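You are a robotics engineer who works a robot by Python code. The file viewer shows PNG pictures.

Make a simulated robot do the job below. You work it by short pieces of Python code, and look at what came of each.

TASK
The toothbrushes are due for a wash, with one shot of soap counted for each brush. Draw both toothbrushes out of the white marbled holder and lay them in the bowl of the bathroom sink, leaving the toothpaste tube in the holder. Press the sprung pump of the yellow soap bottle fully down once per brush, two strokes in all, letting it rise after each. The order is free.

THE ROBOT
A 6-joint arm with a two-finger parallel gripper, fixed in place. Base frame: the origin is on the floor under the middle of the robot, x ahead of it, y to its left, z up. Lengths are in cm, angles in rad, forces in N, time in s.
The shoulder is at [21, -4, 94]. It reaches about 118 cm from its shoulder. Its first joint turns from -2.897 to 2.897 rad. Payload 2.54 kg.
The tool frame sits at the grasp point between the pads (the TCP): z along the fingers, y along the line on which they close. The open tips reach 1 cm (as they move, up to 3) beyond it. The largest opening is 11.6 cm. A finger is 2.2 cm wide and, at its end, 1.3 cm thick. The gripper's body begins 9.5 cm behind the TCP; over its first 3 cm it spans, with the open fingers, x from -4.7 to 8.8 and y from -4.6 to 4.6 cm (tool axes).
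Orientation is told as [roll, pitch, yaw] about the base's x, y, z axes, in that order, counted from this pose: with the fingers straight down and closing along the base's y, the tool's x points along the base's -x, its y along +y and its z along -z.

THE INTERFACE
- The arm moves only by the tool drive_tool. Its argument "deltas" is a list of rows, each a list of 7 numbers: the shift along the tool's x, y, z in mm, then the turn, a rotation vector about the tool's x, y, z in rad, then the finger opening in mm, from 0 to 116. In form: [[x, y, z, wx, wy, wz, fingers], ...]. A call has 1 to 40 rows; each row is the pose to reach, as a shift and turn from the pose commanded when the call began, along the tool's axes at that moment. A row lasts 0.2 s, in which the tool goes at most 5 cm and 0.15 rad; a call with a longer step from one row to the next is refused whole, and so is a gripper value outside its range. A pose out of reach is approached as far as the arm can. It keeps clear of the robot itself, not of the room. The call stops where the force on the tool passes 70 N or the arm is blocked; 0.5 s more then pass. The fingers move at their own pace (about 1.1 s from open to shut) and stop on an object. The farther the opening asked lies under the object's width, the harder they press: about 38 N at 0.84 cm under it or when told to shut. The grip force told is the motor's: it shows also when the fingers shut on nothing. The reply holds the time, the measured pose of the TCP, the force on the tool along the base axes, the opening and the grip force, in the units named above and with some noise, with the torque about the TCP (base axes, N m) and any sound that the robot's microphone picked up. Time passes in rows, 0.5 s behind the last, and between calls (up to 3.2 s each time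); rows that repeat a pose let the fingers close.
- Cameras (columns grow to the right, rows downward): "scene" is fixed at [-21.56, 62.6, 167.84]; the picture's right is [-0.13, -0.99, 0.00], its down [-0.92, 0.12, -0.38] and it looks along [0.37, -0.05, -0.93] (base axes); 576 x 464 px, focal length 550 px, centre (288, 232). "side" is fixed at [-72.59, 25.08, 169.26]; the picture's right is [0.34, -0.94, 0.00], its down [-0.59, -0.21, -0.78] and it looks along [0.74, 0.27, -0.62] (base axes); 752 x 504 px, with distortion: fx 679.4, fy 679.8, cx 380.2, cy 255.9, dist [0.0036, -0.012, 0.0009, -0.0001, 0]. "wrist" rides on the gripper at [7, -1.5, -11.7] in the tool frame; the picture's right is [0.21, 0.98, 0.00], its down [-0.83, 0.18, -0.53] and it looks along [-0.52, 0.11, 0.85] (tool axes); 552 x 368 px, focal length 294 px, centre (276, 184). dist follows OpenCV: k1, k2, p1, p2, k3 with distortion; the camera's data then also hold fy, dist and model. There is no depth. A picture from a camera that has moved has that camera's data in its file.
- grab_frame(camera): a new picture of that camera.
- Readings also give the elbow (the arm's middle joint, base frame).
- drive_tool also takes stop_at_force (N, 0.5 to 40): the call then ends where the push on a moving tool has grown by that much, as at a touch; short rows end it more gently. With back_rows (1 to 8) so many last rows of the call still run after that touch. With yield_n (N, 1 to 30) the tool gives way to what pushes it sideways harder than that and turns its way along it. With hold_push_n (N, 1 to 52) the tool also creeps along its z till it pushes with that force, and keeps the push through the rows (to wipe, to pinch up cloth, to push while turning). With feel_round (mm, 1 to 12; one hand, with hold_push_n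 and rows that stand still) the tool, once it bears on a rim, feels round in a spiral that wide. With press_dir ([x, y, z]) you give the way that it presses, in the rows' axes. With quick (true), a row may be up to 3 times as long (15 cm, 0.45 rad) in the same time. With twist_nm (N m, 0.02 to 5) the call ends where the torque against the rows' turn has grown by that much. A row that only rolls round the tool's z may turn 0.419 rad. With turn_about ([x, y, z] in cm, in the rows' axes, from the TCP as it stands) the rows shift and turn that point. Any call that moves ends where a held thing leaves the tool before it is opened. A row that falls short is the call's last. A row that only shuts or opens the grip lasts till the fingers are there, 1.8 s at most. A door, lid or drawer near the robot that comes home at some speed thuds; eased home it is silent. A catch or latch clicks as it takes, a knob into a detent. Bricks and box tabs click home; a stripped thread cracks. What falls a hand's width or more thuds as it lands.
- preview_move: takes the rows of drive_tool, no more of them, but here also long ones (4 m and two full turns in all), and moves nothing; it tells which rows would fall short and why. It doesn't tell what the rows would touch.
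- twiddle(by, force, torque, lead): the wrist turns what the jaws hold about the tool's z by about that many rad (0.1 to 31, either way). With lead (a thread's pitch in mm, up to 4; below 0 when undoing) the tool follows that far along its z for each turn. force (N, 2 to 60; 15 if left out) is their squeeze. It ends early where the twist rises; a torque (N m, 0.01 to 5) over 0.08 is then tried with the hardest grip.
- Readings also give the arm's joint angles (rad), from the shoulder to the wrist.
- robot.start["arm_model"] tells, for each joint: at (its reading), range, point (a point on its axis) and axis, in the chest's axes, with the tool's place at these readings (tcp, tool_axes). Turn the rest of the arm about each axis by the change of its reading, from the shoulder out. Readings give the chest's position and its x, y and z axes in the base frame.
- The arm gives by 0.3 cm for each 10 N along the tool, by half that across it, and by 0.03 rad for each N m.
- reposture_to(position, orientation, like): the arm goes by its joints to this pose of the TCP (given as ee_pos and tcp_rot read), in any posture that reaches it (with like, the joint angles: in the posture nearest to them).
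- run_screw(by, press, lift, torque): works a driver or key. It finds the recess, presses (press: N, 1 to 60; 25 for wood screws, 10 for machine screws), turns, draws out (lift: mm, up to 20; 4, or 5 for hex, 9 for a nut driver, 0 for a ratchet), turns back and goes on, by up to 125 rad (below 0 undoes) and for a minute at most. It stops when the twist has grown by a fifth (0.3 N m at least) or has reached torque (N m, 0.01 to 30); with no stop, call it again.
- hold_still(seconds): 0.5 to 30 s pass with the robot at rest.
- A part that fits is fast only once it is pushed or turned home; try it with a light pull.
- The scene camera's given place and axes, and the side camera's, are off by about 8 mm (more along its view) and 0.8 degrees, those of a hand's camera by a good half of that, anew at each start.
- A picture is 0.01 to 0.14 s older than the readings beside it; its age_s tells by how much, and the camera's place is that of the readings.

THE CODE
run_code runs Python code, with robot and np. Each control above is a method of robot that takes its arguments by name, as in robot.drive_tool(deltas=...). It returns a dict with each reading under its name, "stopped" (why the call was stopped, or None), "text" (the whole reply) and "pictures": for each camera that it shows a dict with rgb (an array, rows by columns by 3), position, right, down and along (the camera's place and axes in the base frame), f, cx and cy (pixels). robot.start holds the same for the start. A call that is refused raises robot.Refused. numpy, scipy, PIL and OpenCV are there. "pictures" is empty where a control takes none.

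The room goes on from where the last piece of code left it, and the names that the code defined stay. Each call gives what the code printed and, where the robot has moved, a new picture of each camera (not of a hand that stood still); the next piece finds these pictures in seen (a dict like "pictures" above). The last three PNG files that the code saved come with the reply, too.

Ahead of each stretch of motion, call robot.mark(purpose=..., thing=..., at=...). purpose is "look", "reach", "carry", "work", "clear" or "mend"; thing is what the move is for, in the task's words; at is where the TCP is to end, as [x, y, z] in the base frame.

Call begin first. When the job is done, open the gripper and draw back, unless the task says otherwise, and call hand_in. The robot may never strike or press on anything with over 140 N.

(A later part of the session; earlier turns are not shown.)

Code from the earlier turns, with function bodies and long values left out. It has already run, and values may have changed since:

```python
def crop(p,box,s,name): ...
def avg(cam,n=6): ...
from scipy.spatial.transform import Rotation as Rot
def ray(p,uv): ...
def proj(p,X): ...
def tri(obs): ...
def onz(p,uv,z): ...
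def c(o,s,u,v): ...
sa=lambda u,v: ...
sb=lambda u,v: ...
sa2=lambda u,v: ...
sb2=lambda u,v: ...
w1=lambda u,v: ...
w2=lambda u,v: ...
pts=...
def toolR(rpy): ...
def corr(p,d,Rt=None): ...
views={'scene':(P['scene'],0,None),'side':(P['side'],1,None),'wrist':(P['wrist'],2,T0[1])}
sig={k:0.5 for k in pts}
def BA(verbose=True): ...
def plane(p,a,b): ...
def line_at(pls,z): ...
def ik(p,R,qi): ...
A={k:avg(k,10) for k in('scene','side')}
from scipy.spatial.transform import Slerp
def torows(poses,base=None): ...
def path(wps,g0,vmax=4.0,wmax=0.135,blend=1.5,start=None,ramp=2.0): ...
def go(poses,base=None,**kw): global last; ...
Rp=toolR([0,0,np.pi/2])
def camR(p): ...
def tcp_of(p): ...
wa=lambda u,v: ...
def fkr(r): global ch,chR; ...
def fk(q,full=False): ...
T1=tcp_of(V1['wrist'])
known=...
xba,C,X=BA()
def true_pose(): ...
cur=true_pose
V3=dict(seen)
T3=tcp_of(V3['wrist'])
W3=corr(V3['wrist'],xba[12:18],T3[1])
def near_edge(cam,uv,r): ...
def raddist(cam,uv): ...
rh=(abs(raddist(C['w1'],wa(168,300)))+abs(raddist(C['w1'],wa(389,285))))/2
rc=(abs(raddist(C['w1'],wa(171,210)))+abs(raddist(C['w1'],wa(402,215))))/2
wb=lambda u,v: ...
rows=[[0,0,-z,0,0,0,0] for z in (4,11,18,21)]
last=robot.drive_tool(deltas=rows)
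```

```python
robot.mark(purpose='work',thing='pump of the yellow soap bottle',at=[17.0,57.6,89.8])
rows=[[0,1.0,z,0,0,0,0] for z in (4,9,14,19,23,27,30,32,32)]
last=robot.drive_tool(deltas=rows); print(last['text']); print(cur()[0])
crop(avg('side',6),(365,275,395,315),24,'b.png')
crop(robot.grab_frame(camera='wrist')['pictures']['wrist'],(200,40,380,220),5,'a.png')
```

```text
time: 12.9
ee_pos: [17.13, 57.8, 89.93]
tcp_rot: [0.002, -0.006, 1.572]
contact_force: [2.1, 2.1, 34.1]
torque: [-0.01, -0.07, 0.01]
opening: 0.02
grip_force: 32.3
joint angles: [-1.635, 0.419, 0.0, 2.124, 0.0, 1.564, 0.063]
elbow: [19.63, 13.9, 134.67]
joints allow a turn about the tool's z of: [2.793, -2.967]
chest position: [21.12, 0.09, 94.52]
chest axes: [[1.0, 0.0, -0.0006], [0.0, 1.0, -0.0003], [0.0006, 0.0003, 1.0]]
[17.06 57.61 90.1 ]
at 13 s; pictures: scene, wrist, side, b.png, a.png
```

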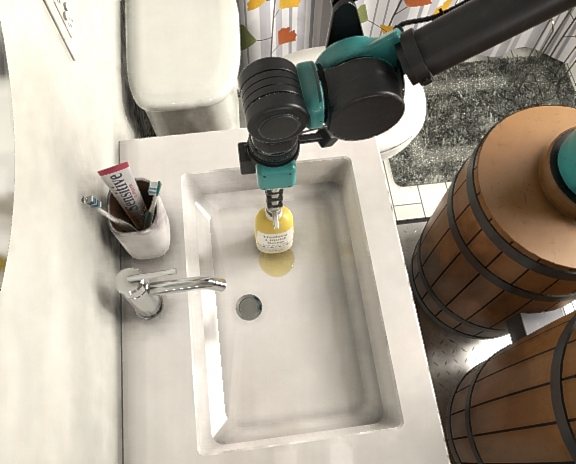

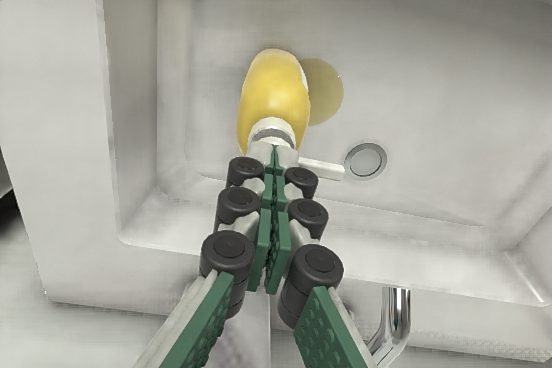

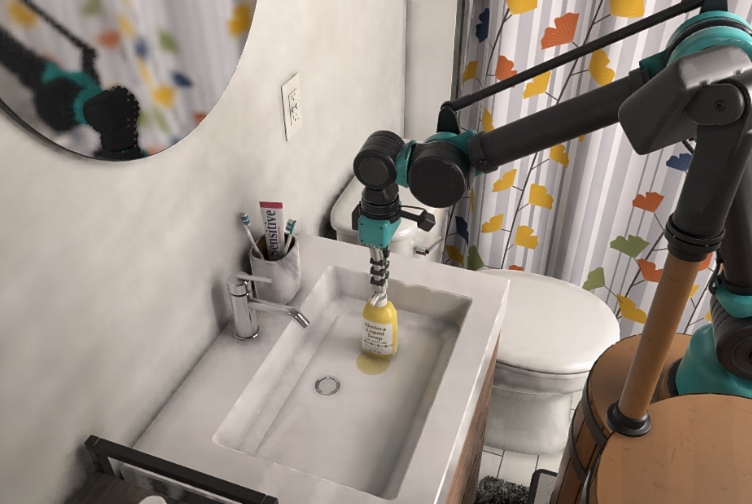

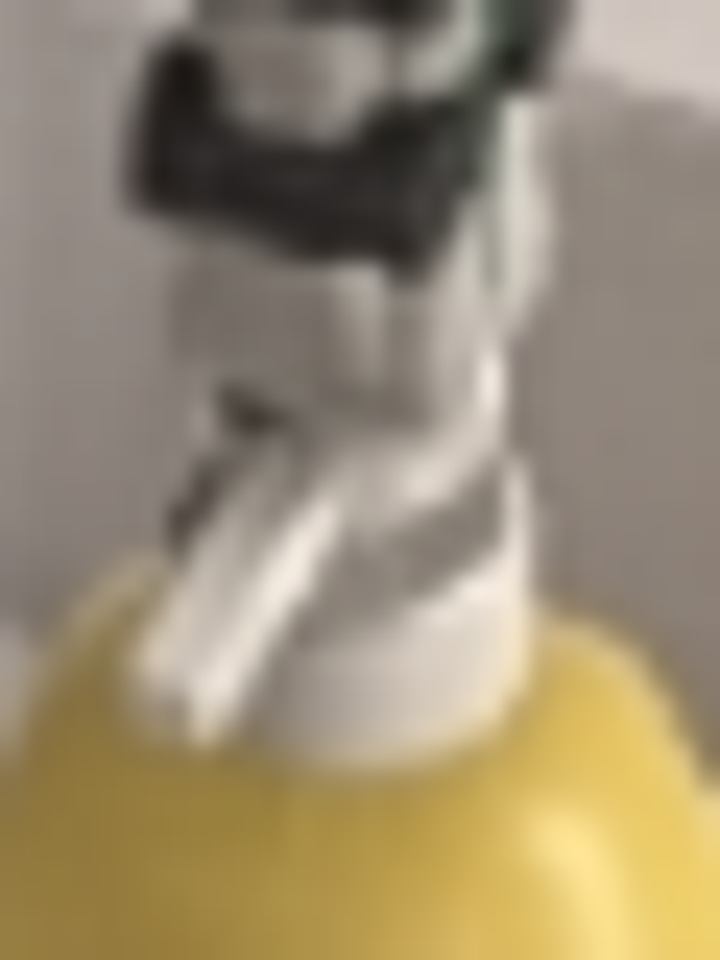

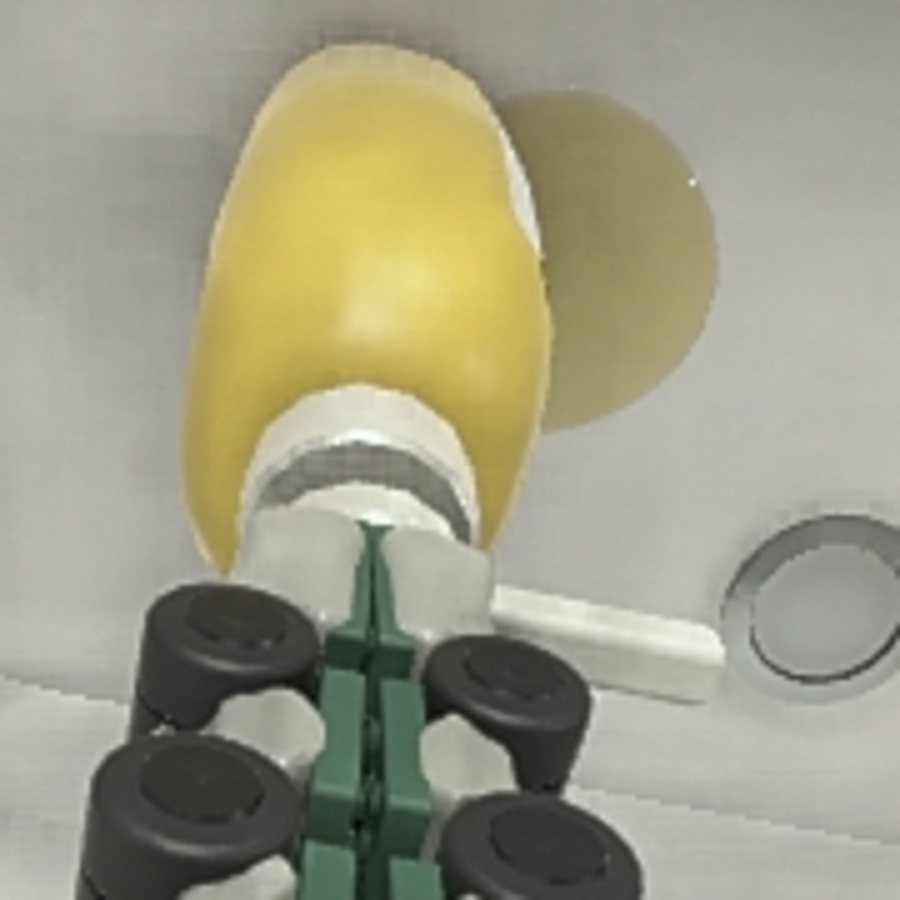

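```python
wc=lambda u,v:c((170,250),6,u,v)
L1=[plane(C['scene'],sa(205,490),sa(440,618)),plane(C['side'],sb(186,305),sb(288,505))]
L2=[plane(C['scene'],sa(598,400),sa(545,590)),plane(C['side'],sb(495,350),sb(446,485))]
for z in (97,95,93,91,88,82): print(z,line_at(L1,z),line_at(L1+[plane(C['w1'],wc(417,545),wc(402,705))],z),line_at(L2,z),line_at(L2+[plane(C['w1'],wc(361,535),wc(347,705))],z))
def seg(Q,a,b,r):
    a=np.array(a,float);b=np.array(b,float);t=np.clip((Q-a)@(b-a)/((b-a)@(b-a)),0,1);return np.linalg.norm(Q-a-t[:,None]*(b-a),axis=1)-r
def box(Q,lo,hi):
    d=np.maximum(np.array(lo)-Q,Q-np.array(hi)); return np.linalg.norm(np.maximum(d,0),axis=1)+np.minimum(d.max(1),0)
OB={'pump':lambda Q:np.minimum.reduce([box(Q,(13,56.3,84),(18.4,58.9,89.3)),box(Q,(14.4,54.2,72),(19.6,61,84.5))]),
'tap':lambda Q:np.minimum.reduce([seg(Q,(5,79.5,80),(5,79.5,93),2.5),seg(Q,(5,79,94.3),(5,72.6,94.9),0.7),seg(Q,(4.8,79,87.5),(4.8,68,88.3),1.2),seg(Q,(4.8,68,88.3),(4.8,66.4,87.3),1.2)]),
'holder':lambda Q:box(Q,(13.2,75.5,80),(22.7,83.3,91)),
'tube':lambda Q:np.minimum.reduce([seg(Q,(18.95,81.8,100.1),(20.03,77.7,100.2),0.2)]+[seg(Q,np.array([18.95,81.8,100.1])*(1-s)+s*np.array([20.03,77.7,100.2]),np.array([18.2,80.8,91])*(1-s)+s*np.array([18.8,78.4,91]),0)-np.clip((100.2-Q[:,2])*0.1+0.2,0.2,1.3) for s in np.linspace(0,1,7)]),
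'wall':lambda Q:84.2-Q[:,1],
'counter':lambda Q:np.minimum.reduce([box(Q,(-30,36.7,0),(-17.3,85,80.4)),box(Q,(27.5,36.7,0),(37,85,80.4)),box(Q,(-30,36.7,0),(37,43.5,80.4)),box(Q,(-30,72,0),(37,85,80.4))]),
'floor':lambda Q:box(Q,(-30,36.7,0),(37,85,72.1))}
def grid(xs,ys,zs): return np.array([[x,y,z] for x in xs for y in ys for z in zs],float)
def hand(g):
    h=g/20; ls=np.linspace
    return np.vstack([grid((-1.1,0,1.1),(-h-1.3,-h,h,h+1.3),ls(0,2.2,4)),grid((-1.3,0,1.3),(-h-1.8,-h,h,h+1.8),ls(-5,-0.3,7)),
      grid((-1.2,1.2),(-3.2,-1.5,1.5,3.2),ls(-9.5,-5,5)),grid(ls(-3,3,5),ls(-4.6,4.6,7),ls(-16,-9.5,5)),grid((-4.7,),(-2.5,0,2.5),ls(-16,-10,4)),
      grid((6,8,10),(-3.3,-1.6,0.2),(-15,-13,-11)),grid(ls(-4.5,4.5,4),ls(-4.5,4.5,4),ls(-29,-16,5))])
def clear(ps,extra=None,show=True):
    out={}
    for i,(p,R,g) in enumerate(ps):
        Q=p+(hand(g) if extra is None else extra)@R.T
        for k,f in OB.items():
            d=f(Q).min()
            if k not in out or d<out[k][0]: out[k]=(round(float(d),1),i)
    print(out)
def joints(ps):
    q=np.array(last['joint angles'])
    for p,R,g in ps:
        q,e=ik(p,R,q); print(p,round(g),q[[0,1,3,4,5,6]],round(e,2))
def frame(z,b):
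    z=np.array(z,float);z/=np.linalg.norm(z); x=b-(b@z)*z; x/=np.linalg.norm(x); return np.array([x,np.cross(z,x),z]).T
def zdir(th,ps_): th=np.radians(th);ps_=np.radians(ps_); return np.array([-np.sin(th)*np.sin(ps_),np.sin(th)*np.cos(ps_),-np.cos(th)])
b2=np.array([-0.06,0.34,-0.94]);b2/=np.linalg.norm(b2)
Rg2=frame(zdir(73,24),b2); G2=np.array([16.4,75.25,94.5]); print(Rg2,np.degrees(np.arccos(b2@Rg2[:,2])))
pre2=G2-Rg2[:,2]*5.6
base=(np.array([17.1,57.68,88.94]),cur()[1])
ps=path([([17.1,57.7,93.5],Rp,0,1.5),([17.6,61.5,97],Slerp([0,1],Rot.from_matrix([Rp,Rg2]))(0.3).as_matrix(),10),(pre2,Rg2,30)],0,start=base)
clear(ps[4:]); joints(ps)
print(robot.preview_move(deltas=torows(ps,base))['text'])
```

```text
97 [15.04 83.09 97.  ] [15.02 83.06 97.  ] [16.71 74.35 97.  ] [16.45 74.35 97.  ]
95 [15.18 82.47 95.  ] [15.11 82.4  95.  ] [16.55 75.07 95.  ] [16.48 75.07 95.  ]
93 [15.31 81.85 93.  ] [15.21 81.73 93.  ] [16.39 75.79 93.  ] [16.51 75.79 93.  ]
91 [15.45 81.23 91.  ] [15.3  81.07 91.  ] [16.23 76.51 91.  ] [16.53 76.5  91.  ]
88 [15.65 80.3  88.  ] [15.44 80.07 88.  ] [15.99 77.59 88.  ] [16.57 77.58 88.  ]
82 [16.05 78.45 82.  ] [15.72 78.07 82.  ] [15.51 79.76 82.  ] [16.66 79.73 82.  ]
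[[ 0.21 -0.9  -0.39]
 [-0.22 -0.43  0.87]
 [-0.95 -0.1  -0.29]] 53.53232365951574
{'pump': (2.1, 0), 'tap': (9.5, 12), 'holder': (4.4, 12), 'tube': (3.7, 12), 'wall': (10.5, 12), 'counter': (9.7, 12), 'floor': (17.7, 12)}
[17.1  57.68 89.07] 0 [-1.63  0.42  2.13  0.    1.57  0.06] 0.0
[17.1  57.68 89.73] 0 [-1.63  0.41  2.11  0.    1.57  0.06] 0.0
[17.1  57.69 90.96] 0 [-1.63  0.4   2.09  0.    1.57  0.06] 0.0
[17.11 57.75 92.37] 0 [-1.63  0.38  2.05  0.    1.56  0.06] 0.0
[17.17 58.2  93.67] 1 [-1.63  0.36  2.03  0.01  1.52  0.04] 0.0
[17.29 59.16 94.83] 4 [-1.62  0.32  2.02  0.02  1.42 -0.  ] 0.0
[17.45 60.34 95.9 ] 7 [-1.61  0.28  2.02  0.05  1.3  -0.06] 0.0
[17.6  61.53 96.65] 10 [-1.59  0.25  2.03  0.08  1.19 -0.13] 0.0
[17.73 62.72 96.86] 13 [-1.58  0.23  2.07  0.13  1.08 -0.21] 0.0
[17.87 63.91 96.77] 15 [-1.56  0.23  2.12  0.2   0.97 -0.3 ] 0.0
[18.   65.1  96.65] 18 [-1.54  0.24  2.18  0.29  0.87 -0.42] 0.0
[18.13 66.29 96.53] 21 [-1.51  0.26  2.24  0.41  0.78 -0.56] 0.0
[18.26 67.48 96.42] 24 [-1.49  0.3   2.31  0.56  0.71 -0.72] 0.0
[18.39 68.67 96.3 ] 26 [-1.47  0.35  2.38  0.75  0.65 -0.92] 0.0
[18.51 69.7  96.2 ] 29 [-1.45  0.4   2.44  0.92  0.63 -1.11] 0.0
[18.57 70.25 96.15] 30 [-1.44  0.43  2.47  1.03  0.62 -1.21] 0.0
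[18.58 70.36 96.14] 30 [-1.44  0.44  2.47  1.05  0.62 -1.23] 0.0
every row is in reach
at 13 s; pictures: scene, wrist, side
```

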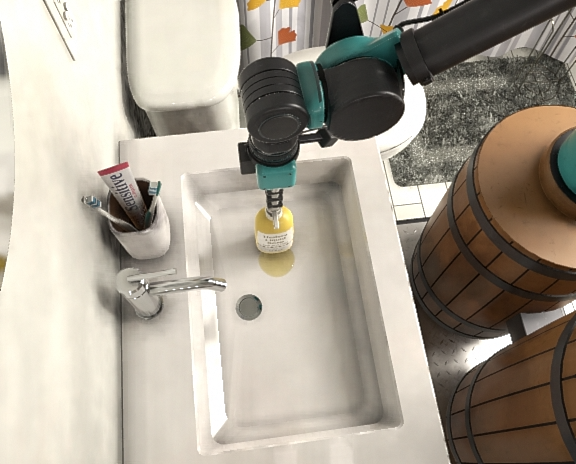

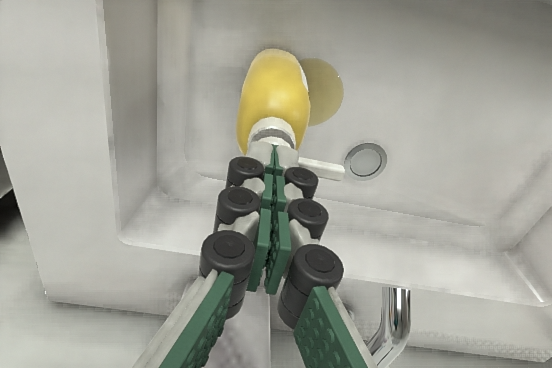

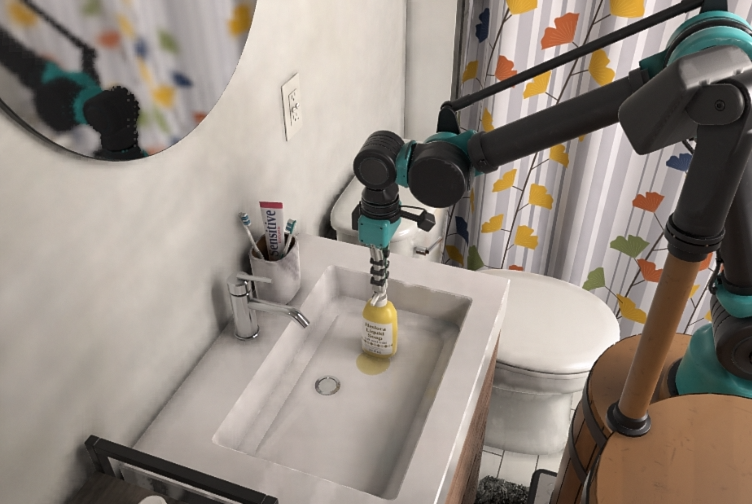

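```python
h,e=tri([(C['scene'],(331,118)),(C['side'],(425,196))]); print('camera housing',T1[1].T@(h-T1[0]),e)
b2=np.array([-0.02,0.34,-0.94]);b2/=np.linalg.norm(b2)
Rg2=frame(zdir(73,24),b2); G2=np.array([16.5,75.25,94.5]); pre2=G2-Rg2[:,2]*5.6
ps=path([([17.1,57.7,93.5],Rp,0,1.5),([17.6,61.5,97],Slerp([0,1],Rot.from_matrix([Rp,Rg2]))(0.3).as_matrix(),10),(pre2,Rg2,30)],0,start=base)
clear(ps[7:])
dmin=min(OB['pump'](p+hand(g)@R.T).min() for p,R,g in ps[7:]); assert dmin>3
robot.mark(purpose='reach',thing='front toothbrush',at=(G2-Rg2[:,2]*1.1).tolist())
r=go(ps,base); cmd=(pre2,Rg2)
print(cur()[0],pre2)
V5={'wrist':avg('wrist',4)}
crop(V5['wrist'],(150,60,400,330),4,'a.png')
crop(avg('side',4),(225,170,415,330),5,'b.png')
crop(avg('scene',4),(75,120,315,280),5,'c.png')
```

```text
camera housing [  7.54  -1.24 -14.18] [array([0., 0.]), array([-0.,  0.])]
{'pump': (5.4, 0), 'tap': (9.5, 8), 'holder': (4.4, 9), 'tube': (3.7, 9), 'wall': (10.5, 9), 'counter': (9.7, 9), 'floor': (17.8, 9)}
time: 16.6
ee_pos: [18.6, 70.51, 95.91]
tcp_rot: [-0.443, -1.243, 2.457]
contact_force: [0.0, 0.8, -0.6]
torque: [0.05, 0.01, 0.0]
opening: 2.99
grip_force: 0.1
joint angles: [-1.438, 0.449, 0.0, 2.487, 1.049, 0.62, -1.279]
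elbow: [23.63, 15.2, 133.96]
joints allow a turn about the tool's z of: [4.189, -1.745]
chest position: [21.2, 0.14, 94.39]
chest axes: [[1.0, 0.0, -0.001], [0.0, 1.0, -0.0024], [0.001, 0.0024, 1.0]]
[18.6  70.41 95.97] [18.68 70.36 96.14]
at 17 s; pictures: scene, wrist, side, a.png, b.png, c.png
```

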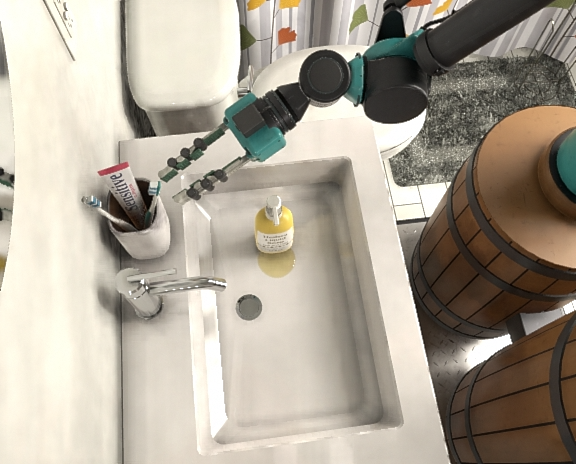

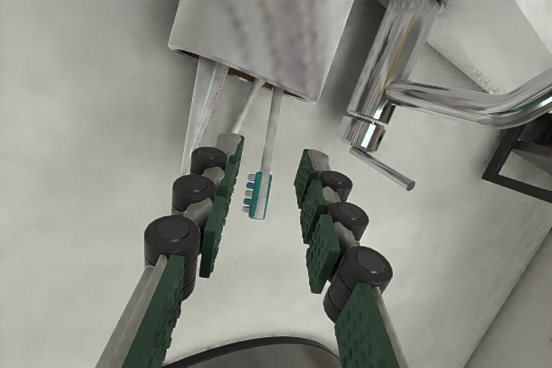

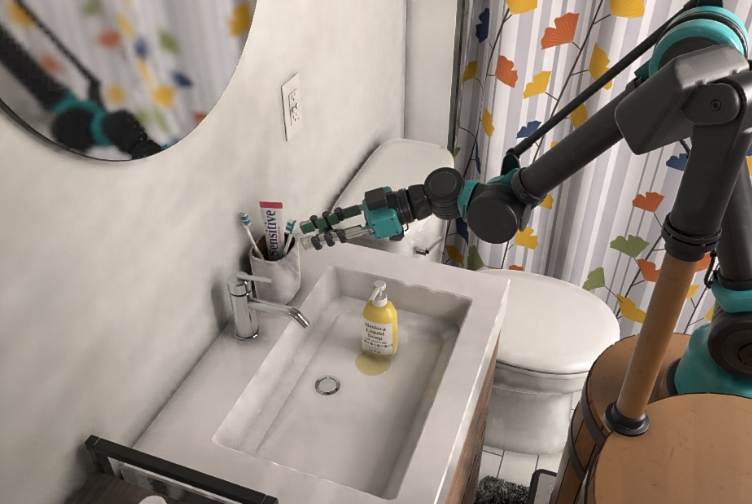

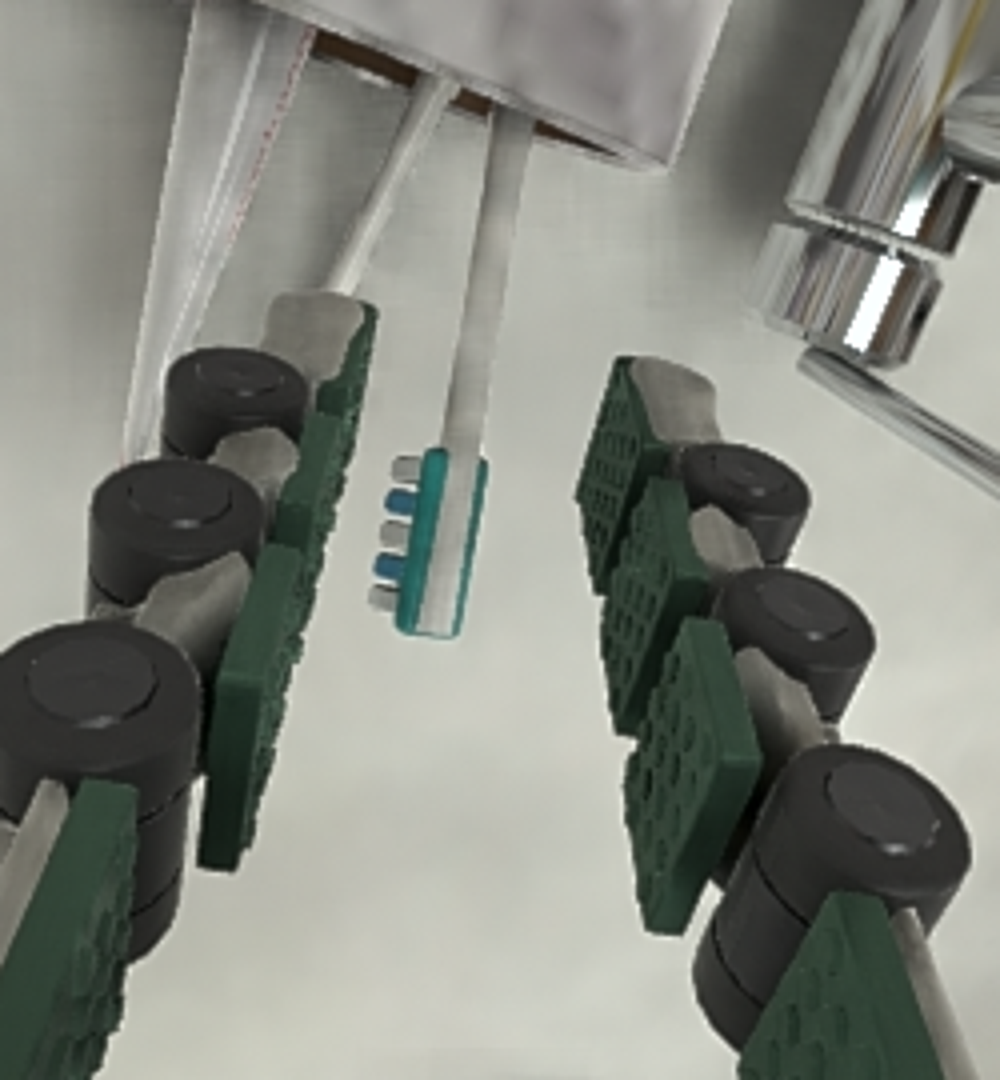

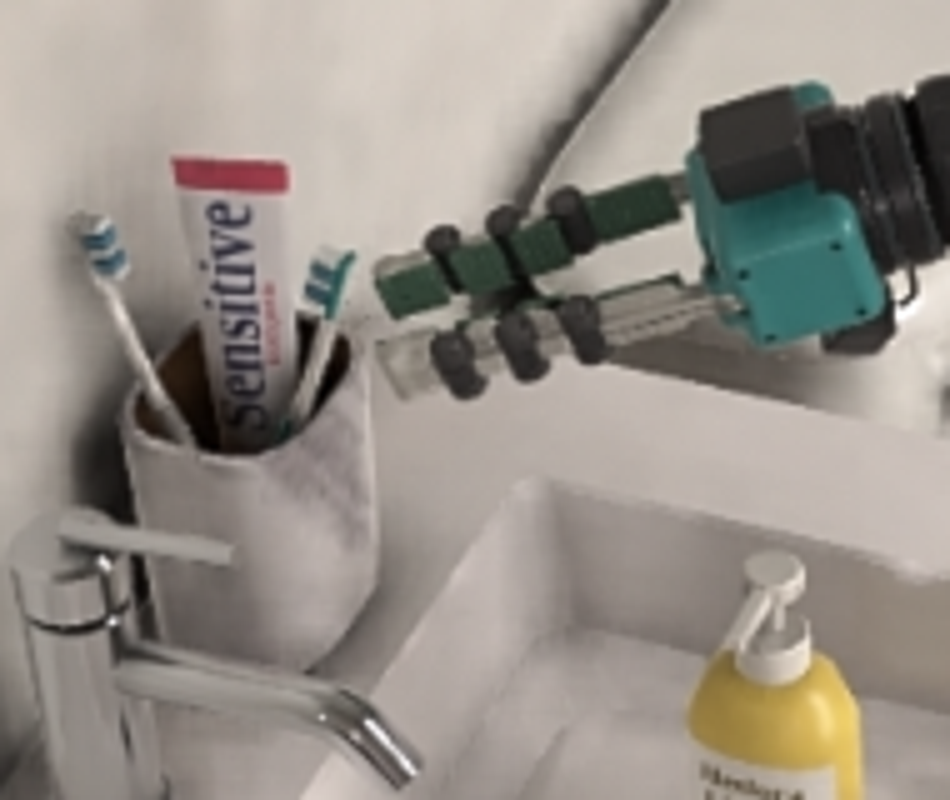

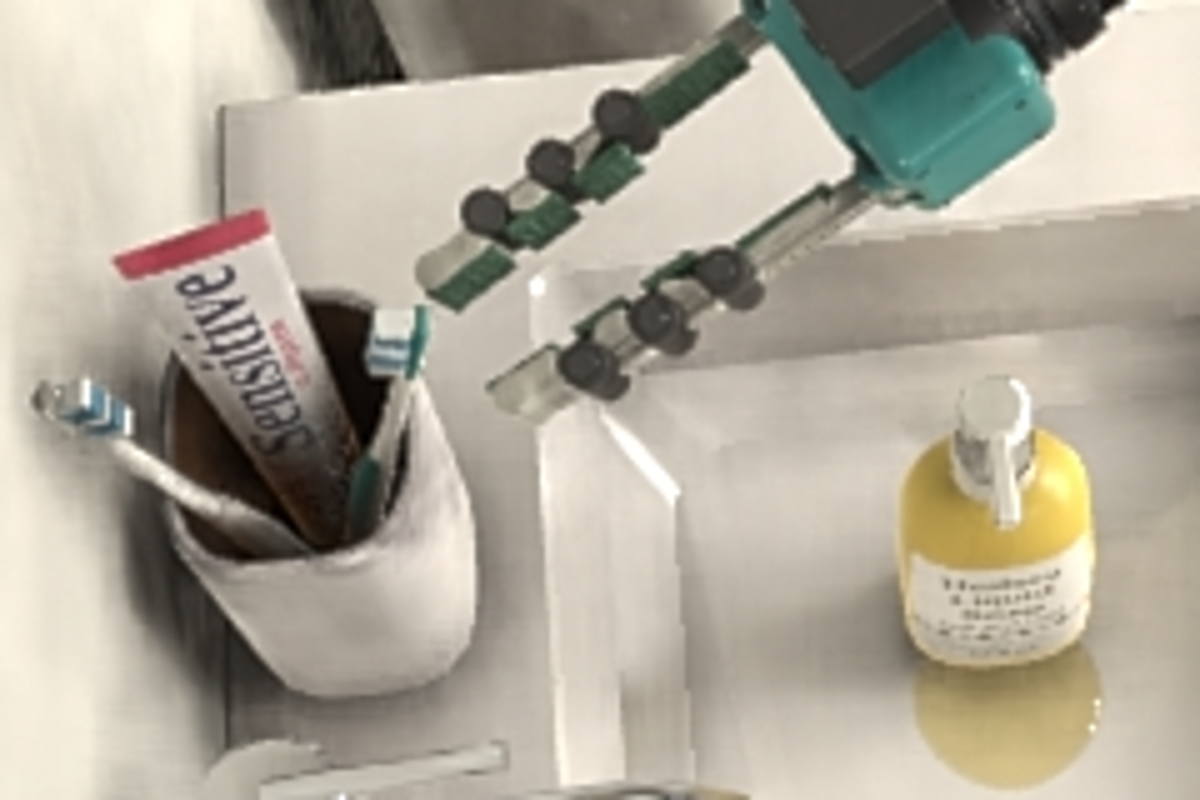

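```python
T5=tcp_of(V5['wrist']); views['w5']=(V5['wrist'],2,T5[1])
wd=lambda u,v:c((150,60),4,u,v); sd_=lambda u,v:c((225,170),5,u,v); sc_=lambda u,v:c((75,120),5,u,v)
pts['b2tip']['w5']=wd(434,636); pts['b2neck']['w5']=wd(459,453); pts['lever']['w5']=(411.5,186.5)
pts['b2tip']['scene']=c((75,155),9,757,238); pts['b2tip']['side']=c((225,195),9,632,228)
pts['b2neck']['scene']=c((75,155),9,733,358); pts['b2neck']['side']=c((225,195),9,596,342)
for k in('b2tip','b2neck','lever'): sig[k]=0.8
known+=[('w5',wd(378,306),T5,(1.1,-1.5),3),('w5',wd(615,357),T5,(1.1,1.5),3),('w5',wd(575,497),T5,(-1.1,1.5),3),
('side',sd_(376,282),T5,(-1.1,-1.5),3),('side',sd_(394,320),T5,(1.1,-1.5),3),('scene',sc_(427,293),T5,(-1.1,-1.5),3),('scene',sc_(459,313),T5,(1.1,-1.5),3),('scene',sc_(485,385),T5,(-1.1,1.5),3)]
xba,C,X=BA()
for v,uv,T,l,j in known[-8:]:
    tp=xba[18:26].reshape(4,2); print(v,proj(C[v],T[0]+T[1]@np.array([l[0],l[1]+np.sign(l[1])*tp[j,1],tp[j,0]]))-uv)
L1=[plane(C['scene'],sa(205,490),sa(440,618)),plane(C['side'],sb(186,305),sb(288,505)),plane(C['w5'],wd(438,80),wd(340,290))]
L2=[plane(C['scene'],sa(598,400),sa(545,590)),plane(C['side'],sb(495,350),sb(446,485)),plane(C['w5'],wd(511,120),wd(462,445))]
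for z in (97,95,93,91,88,82): print(z,line_at(L1,z),line_at(L2,z),T5[1].T@(line_at(L2,z)-T5[0]))
def ony(p,uv,y):
    o,d=ray(p,uv); return o+d*(y-o[1])/d[1]
print('rim',ony(C['w5'],wd(510,108),75.7),ony(C['w5'],wd(320,25),75.7))
```

```text
cost 24.800753873365643
[ 0.24 -1.03 -0.97] [-1.04 -0.68  0.17]
[ 0.85  0.54 -0.04] [-0.01 -0.38  0.06]
[0.1  0.24 0.87] [-0.03  0.06 -0.05]
[ 0.82  0.05  2.55 -0.    2.31 -0.09  2.79  0.04]
pump [17.   57.56 88.68] sd [0.04 0.09 0.18] [(0.7, 0.3), (0.3, 0.2), (-0.7, 0.3), (0.1, 1.2)]
nozzle [13.07 57.6  88.22] sd [0.04 0.06 0.17] [(0.1, -0.1), (-0.0, 0.0), (0.4, -0.3), (-0.3, -0.2)]
drain [ 5.06 63.64 71.49] sd [0.09 0.09 0.24] [(-0.2, -0.1), (-0.2, -0.1), (0.1, -0.2)]
tubeL [18.93 81.82 99.75] sd [0.23 0.17 0.29] [(-0.0, 0.0), (0.1, -0.0)]
tubeR [20.   77.66 99.82] sd [0.22 0.15 0.28] [(0.1, -0.1), (-0.1, 0.0)]
b1tip [15.53 84.16 98.74] sd [0.23 0.18 0.29] [(0.1, -0.1), (-0.2, 0.0)]
b1neck [14.73 82.68 96.72] sd [0.22 0.18 0.29] [(-0.2, 0.2), (0.5, -0.1)]
b2tip [16.52 73.55 98.84] sd [0.11 0.12 0.09] [(0.6, 2.4), (-0.3, 1.4), (-0.8, 0.2)]
b2neck [16.48 74.54 96.25] sd [0.09 0.12 0.07] [(-0.1, -1.4), (-0.2, -0.5), (0.5, -0.2)]
counterFR [36.97 36.69 79.91] sd [0.28 0.2  0.31] [(0.3, -0.7), (-0.7, 0.0), (-0.2, -0.3)]
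counterBR [36.85 83.85 79.96] sd [0.3  0.32 0.3 ] [(-0.2, -0.6), (-1.5, 1.3), (2.1, 0.4)]
bowlFR [28.52 42.42 79.98] sd [0.23 0.22 0.31] [(-1.8, 0.1), (-0.1, 0.3), (-1.2, -0.1)]
bowlBR [28.58 73.   79.93] sd [0.19 0.24 0.29] [(-0.8, -0.0), (1.1, -0.2), (-0.4, 0.1), (0.4, 0.3)]
bowlFL [-18.48  42.37  79.93] sd [0.24 0.19 0.3 ] [(0.1, -0.2), (-0.1, 0.2)]
bowlBL [-18.35  73.01  79.83] sd [0.21 0.19 0.24] [(0.1, -0.9), (-0.6, 0.0), (0.5, 0.3)]
lever [ 5.01 72.65 94.4 ] sd [0.14 0.12 0.07] [(-0.7, 0.2), (1.0, -0.0), (0.0, 0.0)]
spout [ 4.45 66.41 86.89] sd [0.37 0.23 0.62] [(-0.2, 0.2), (0.3, -0.1)]
w5 [-0.01  0.05]
w5 [ 0.52 -0.62]
w5 [-0.09  0.01]
side [-0.3  -0.19]
side [0.36 0.18]
scene [0.69 0.64]
scene [-0.05 -0.22]
scene [-0.   -0.66]
97 [15.26 83.48 97.  ] [16.54 74.19 97.  ] [-2.26  0.    3.81]
95 [15.32 82.78 95.  ] [16.54 74.91 95.  ] [-0.52 -0.04  5.02]
93 [15.38 82.08 93.  ] [16.54 75.64 93.  ] [ 1.22 -0.08  6.24]
91 [15.44 81.37 91.  ] [16.54 76.36 91.  ] [ 2.97 -0.12  7.45]
88 [15.53 80.32 88.  ] [16.54 77.45 88.  ] [ 5.58 -0.19  9.28]
82 [15.71 78.21 82.  ] [16.53 79.62 82.  ] [10.82 -0.31 12.93]
rim [16.95 75.7  91.34] [20.02 75.7  91.32]
at 17 s; pictures: none, as the robot has not moved
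```

```python
LT=[plane(C['scene'],sa(415,190),sa(535,480)),plane(C['side'],sb(440,170),sb(450,420)),plane(C['w5'],wd(265,25),wd(175,340))]
for z in (99,96,94,92): print(line_at(LT,z))
robot.mark(purpose='reach',thing='front toothbrush',at=(T5[0]+T5[1]@np.array([0.15,-0.05,3.9])).tolist())
rows=[[1.5*z/39,-0.5*z/39,z,0,0,0,g] for z,g in ((4,24),(13,20),(24,20),(33,20),(38,18),(39,14),(39,0))]
last=robot.drive_tool(deltas=rows); print(last['text']); print(cur()[0])
V6={'wrist':avg('wrist',4)}
crop(V6['wrist'],(150,20,400,290),4,'a.png')
crop(avg('side',4),(225,170,365,320),6,'b.png')
crop(avg('scene',4),(75,130,235,270),6,'c.png')
```

```text
[20.04 77.75 99.  ]
[20.   77.88 96.  ]
[19.98 77.97 94.  ]
[19.96 78.06 92.  ]
time: 18.5
ee_pos: [17.05, 74.05, 94.65]
tcp_rot: [-0.447, -1.236, 2.462]
contact_force: [-0.2, 0.6, -0.5]
torque: [0.05, -0.01, -0.01]
opening: 1.47
grip_force: 37.6
joint angles: [-1.473, 0.52, 0.0, 2.473, 1.012, 0.588, -1.244]
elbow: [23.14, 18.01, 132.62]
joints allow a turn about the tool's z of: [4.189, -1.745]
chest position: [21.2, 0.15, 94.39]
chest axes: [[1.0, 0.0, -0.001], [0.0, 1.0, -0.0026], [0.001, 0.0026, 1.0]]
[17.12 73.83 94.77]
at 19 s; pictures: scene, wrist, side, a.png, b.png, c.png
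```

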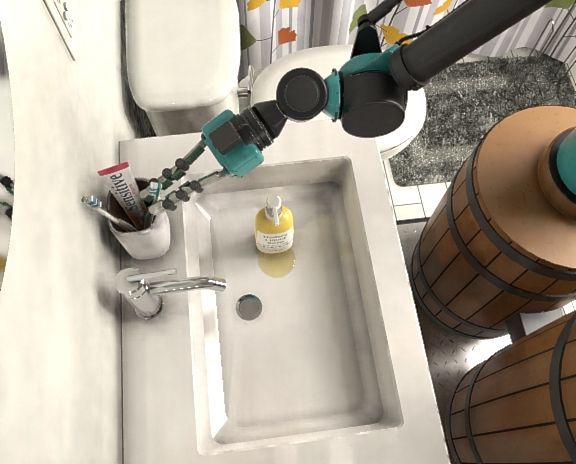

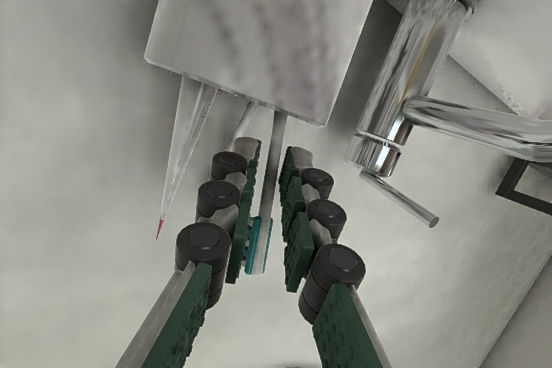

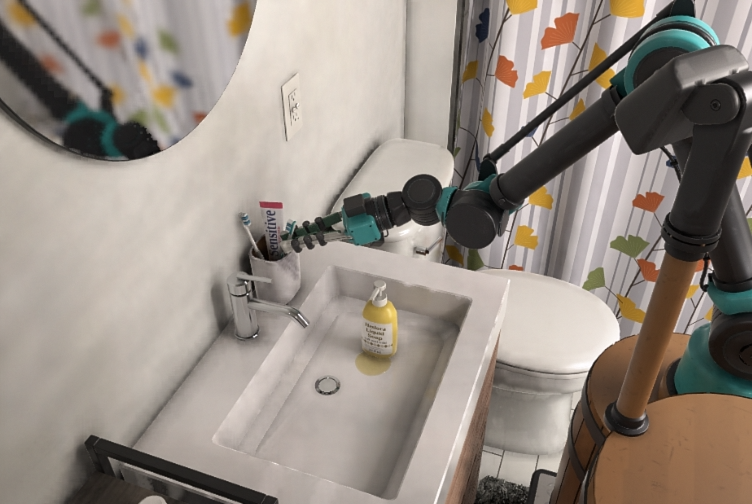

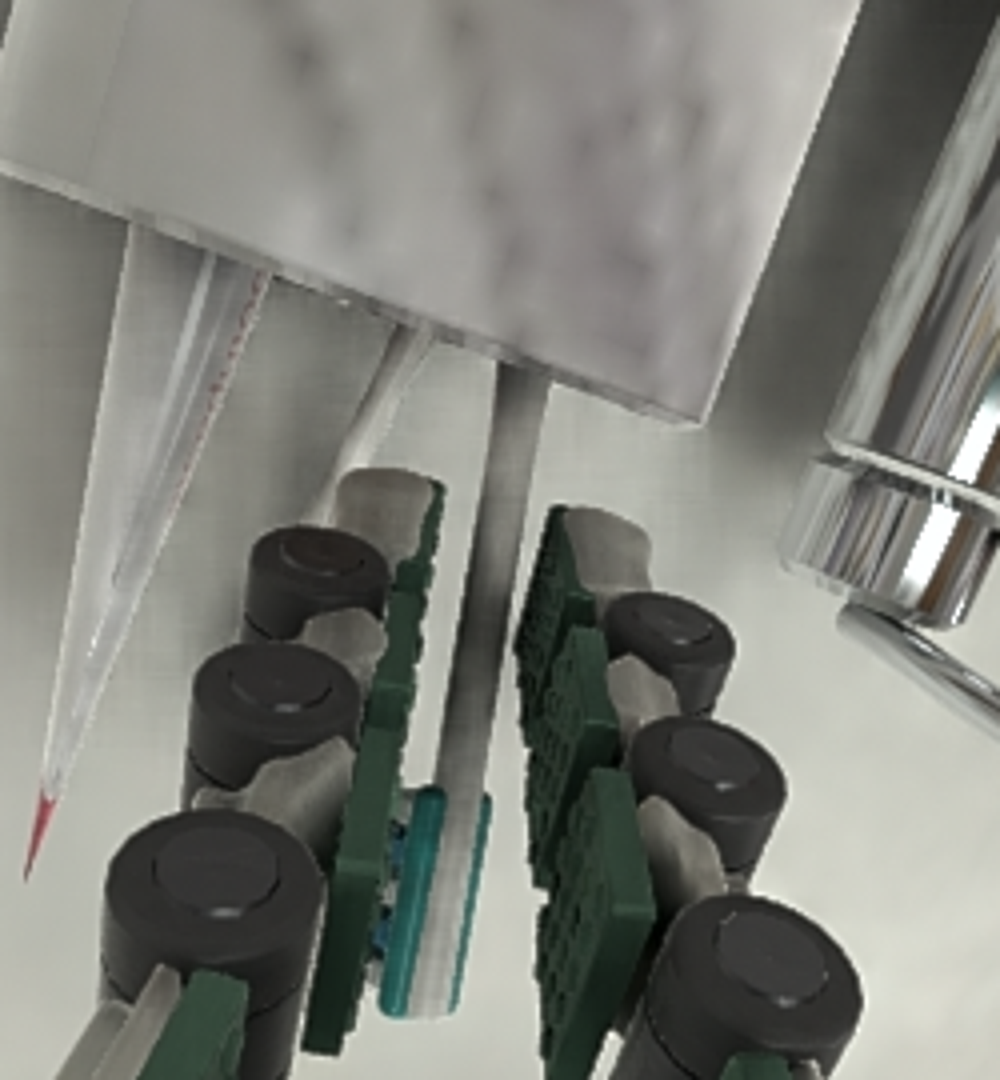

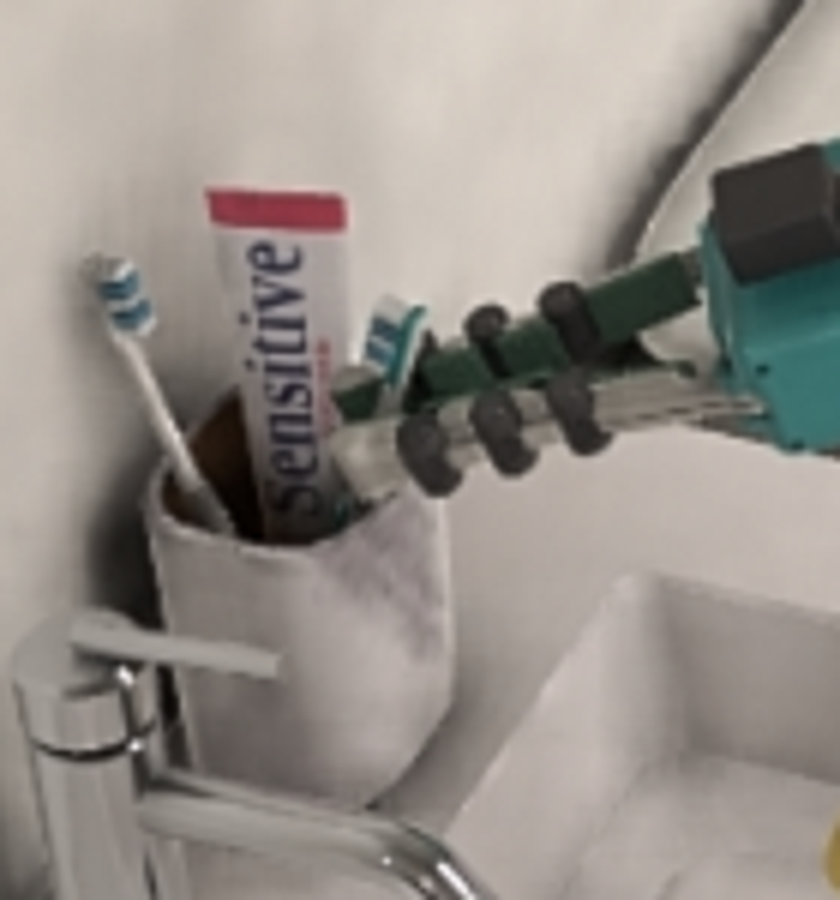

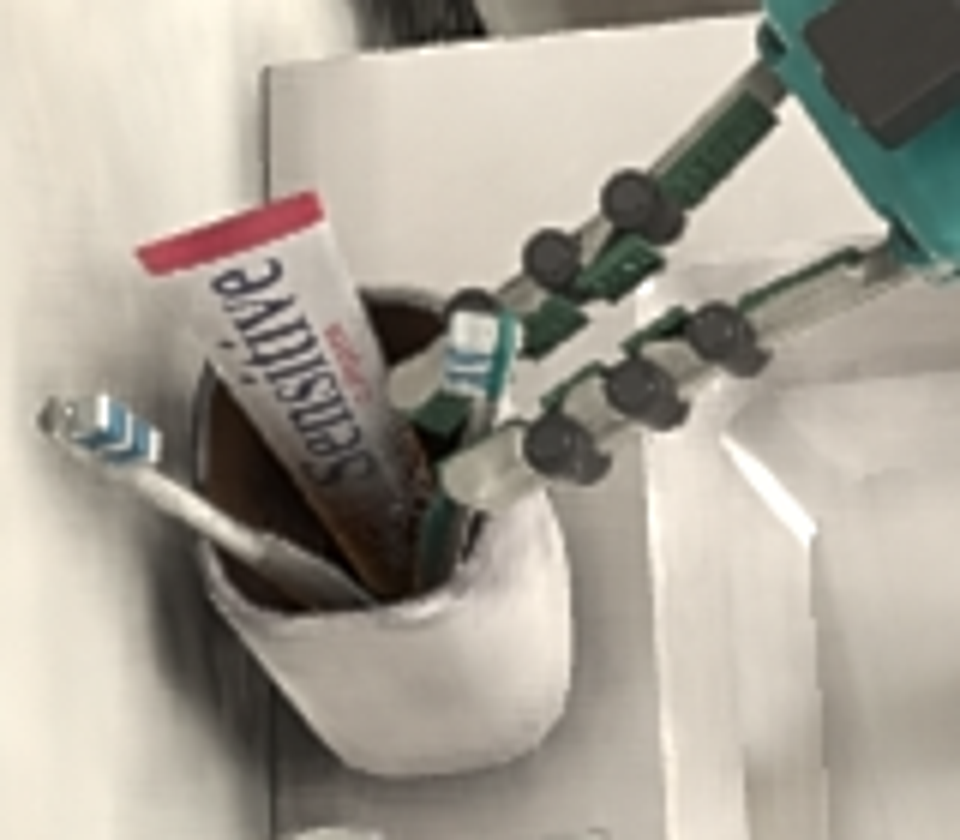

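```python
w=avg('wrist',4); crop(w,(200,100,350,290),6,'a.png'); print(w['age_s'])
print(np.abs(w['rgb'].astype(float)-V6['wrist']['rgb']).mean())
```

```text
0.035
5.163968966603655
at 19 s; pictures: a.png
```

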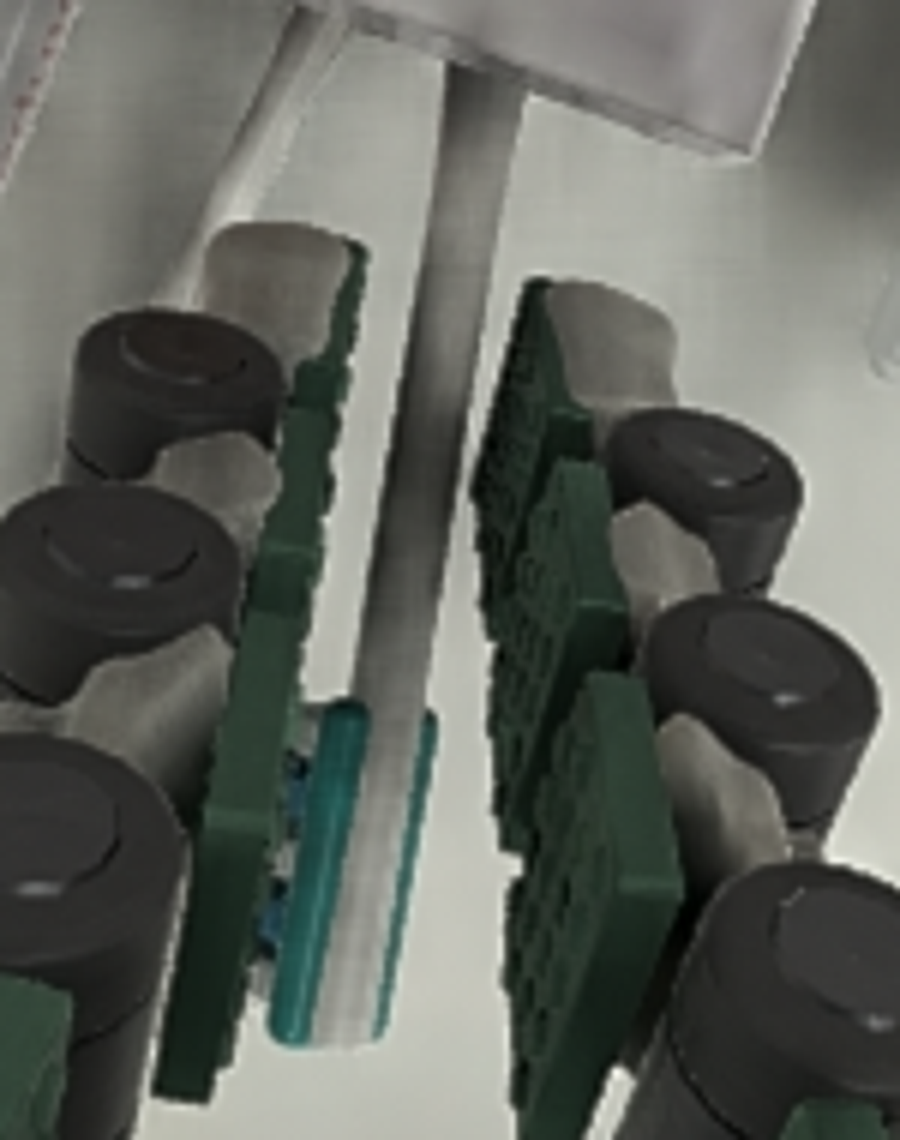

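```python
last=robot.hold_still(seconds=0.5); print(last['text'])
crop(avg('wrist',3),(200,100,350,290),5,'a.png')
```

```text
time: 19.0
ee_pos: [17.05, 74.05, 94.65]
tcp_rot: [-0.447, -1.236, 2.462]
contact_force: [0.7, 0.4, 1.4]
mean force: [0.69, 0.1, 0.18]
torque: [0.03, -0.05, -0.02]
opening: 1.47
grip_force: 37.3
joint angles: [-1.473, 0.52, 0.0, 2.473, 1.012, 0.588, -1.244]
elbow: [23.14, 18.01, 132.62]
chest position: [21.2, 0.15, 94.39]
chest axes: [[1.0, 0.0, -0.001], [0.0, 1.0, -0.0026], [0.001, 0.0026, 1.0]]
at 19 s; pictures: scene, wrist, side, a.png
```

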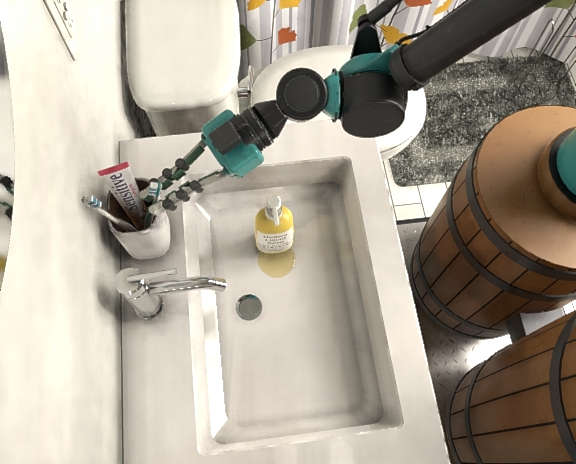

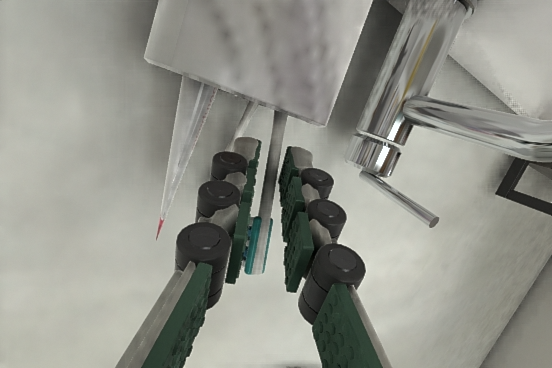

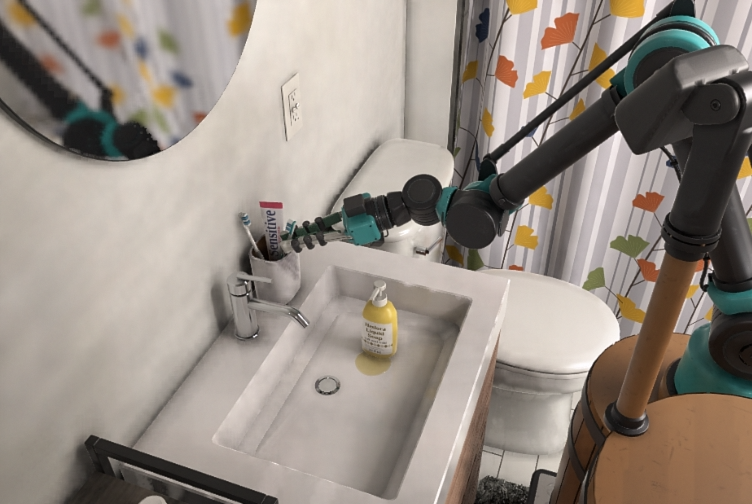

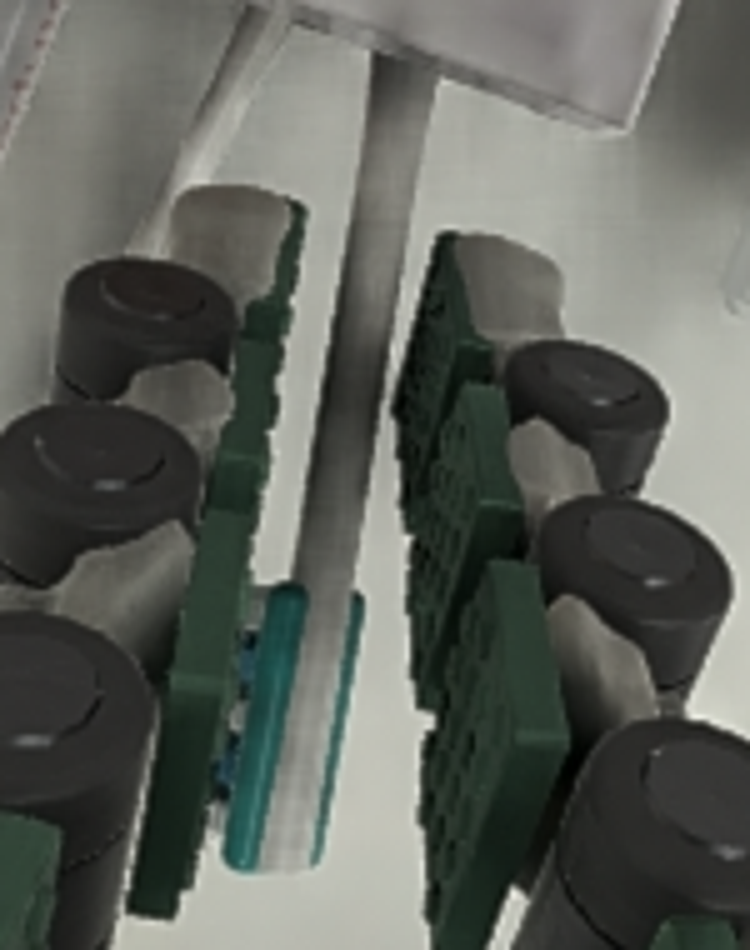

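```python
p,R=cur(); Tg2=(p,R)
u=np.array([0,-0.31,0.95]);u/=np.linalg.norm(u)
robot.mark(purpose='carry',thing='front toothbrush',at=[-6.0,51.0,75.0])
ps=path([(p+u*6,R,0,1.5)],0,blend=1.0)
r=go(ps); print(cur()[0])
V7={k:avg(k,4) for k in('wrist','side','scene')}
crop(V7['wrist'],(150,0,400,290),4,'a.png')
crop(V7['side'],(225,170,365,320),6,'b.png')
crop(V7['scene'],(75,130,235,270),6,'c.png')
```

```text
time: 20.7
ee_pos: [17.1, 72.06, 100.53]
tcp_rot: [-0.444, -1.236, 2.456]
contact_force: [0.6, -0.7, -0.5]
torque: [0.01, 0.0, -0.02]
opening: 1.47
grip_force: 38.3
joint angles: [-1.47, 0.386, 0.0, 2.356, 1.016, 0.593, -1.246]
elbow: [22.51, 12.54, 135.21]
joints allow a turn about the tool's z of: [4.189, -1.745]
chest position: [21.2, 0.13, 94.39]
chest axes: [[1.0, 0.0, -0.0009], [0.0, 1.0, -0.0023], [0.0009, 0.0023, 1.0]]
[ 17.07  72.   100.45]
at 21 s; pictures: scene, wrist, side, a.png, b.png, c.png
```

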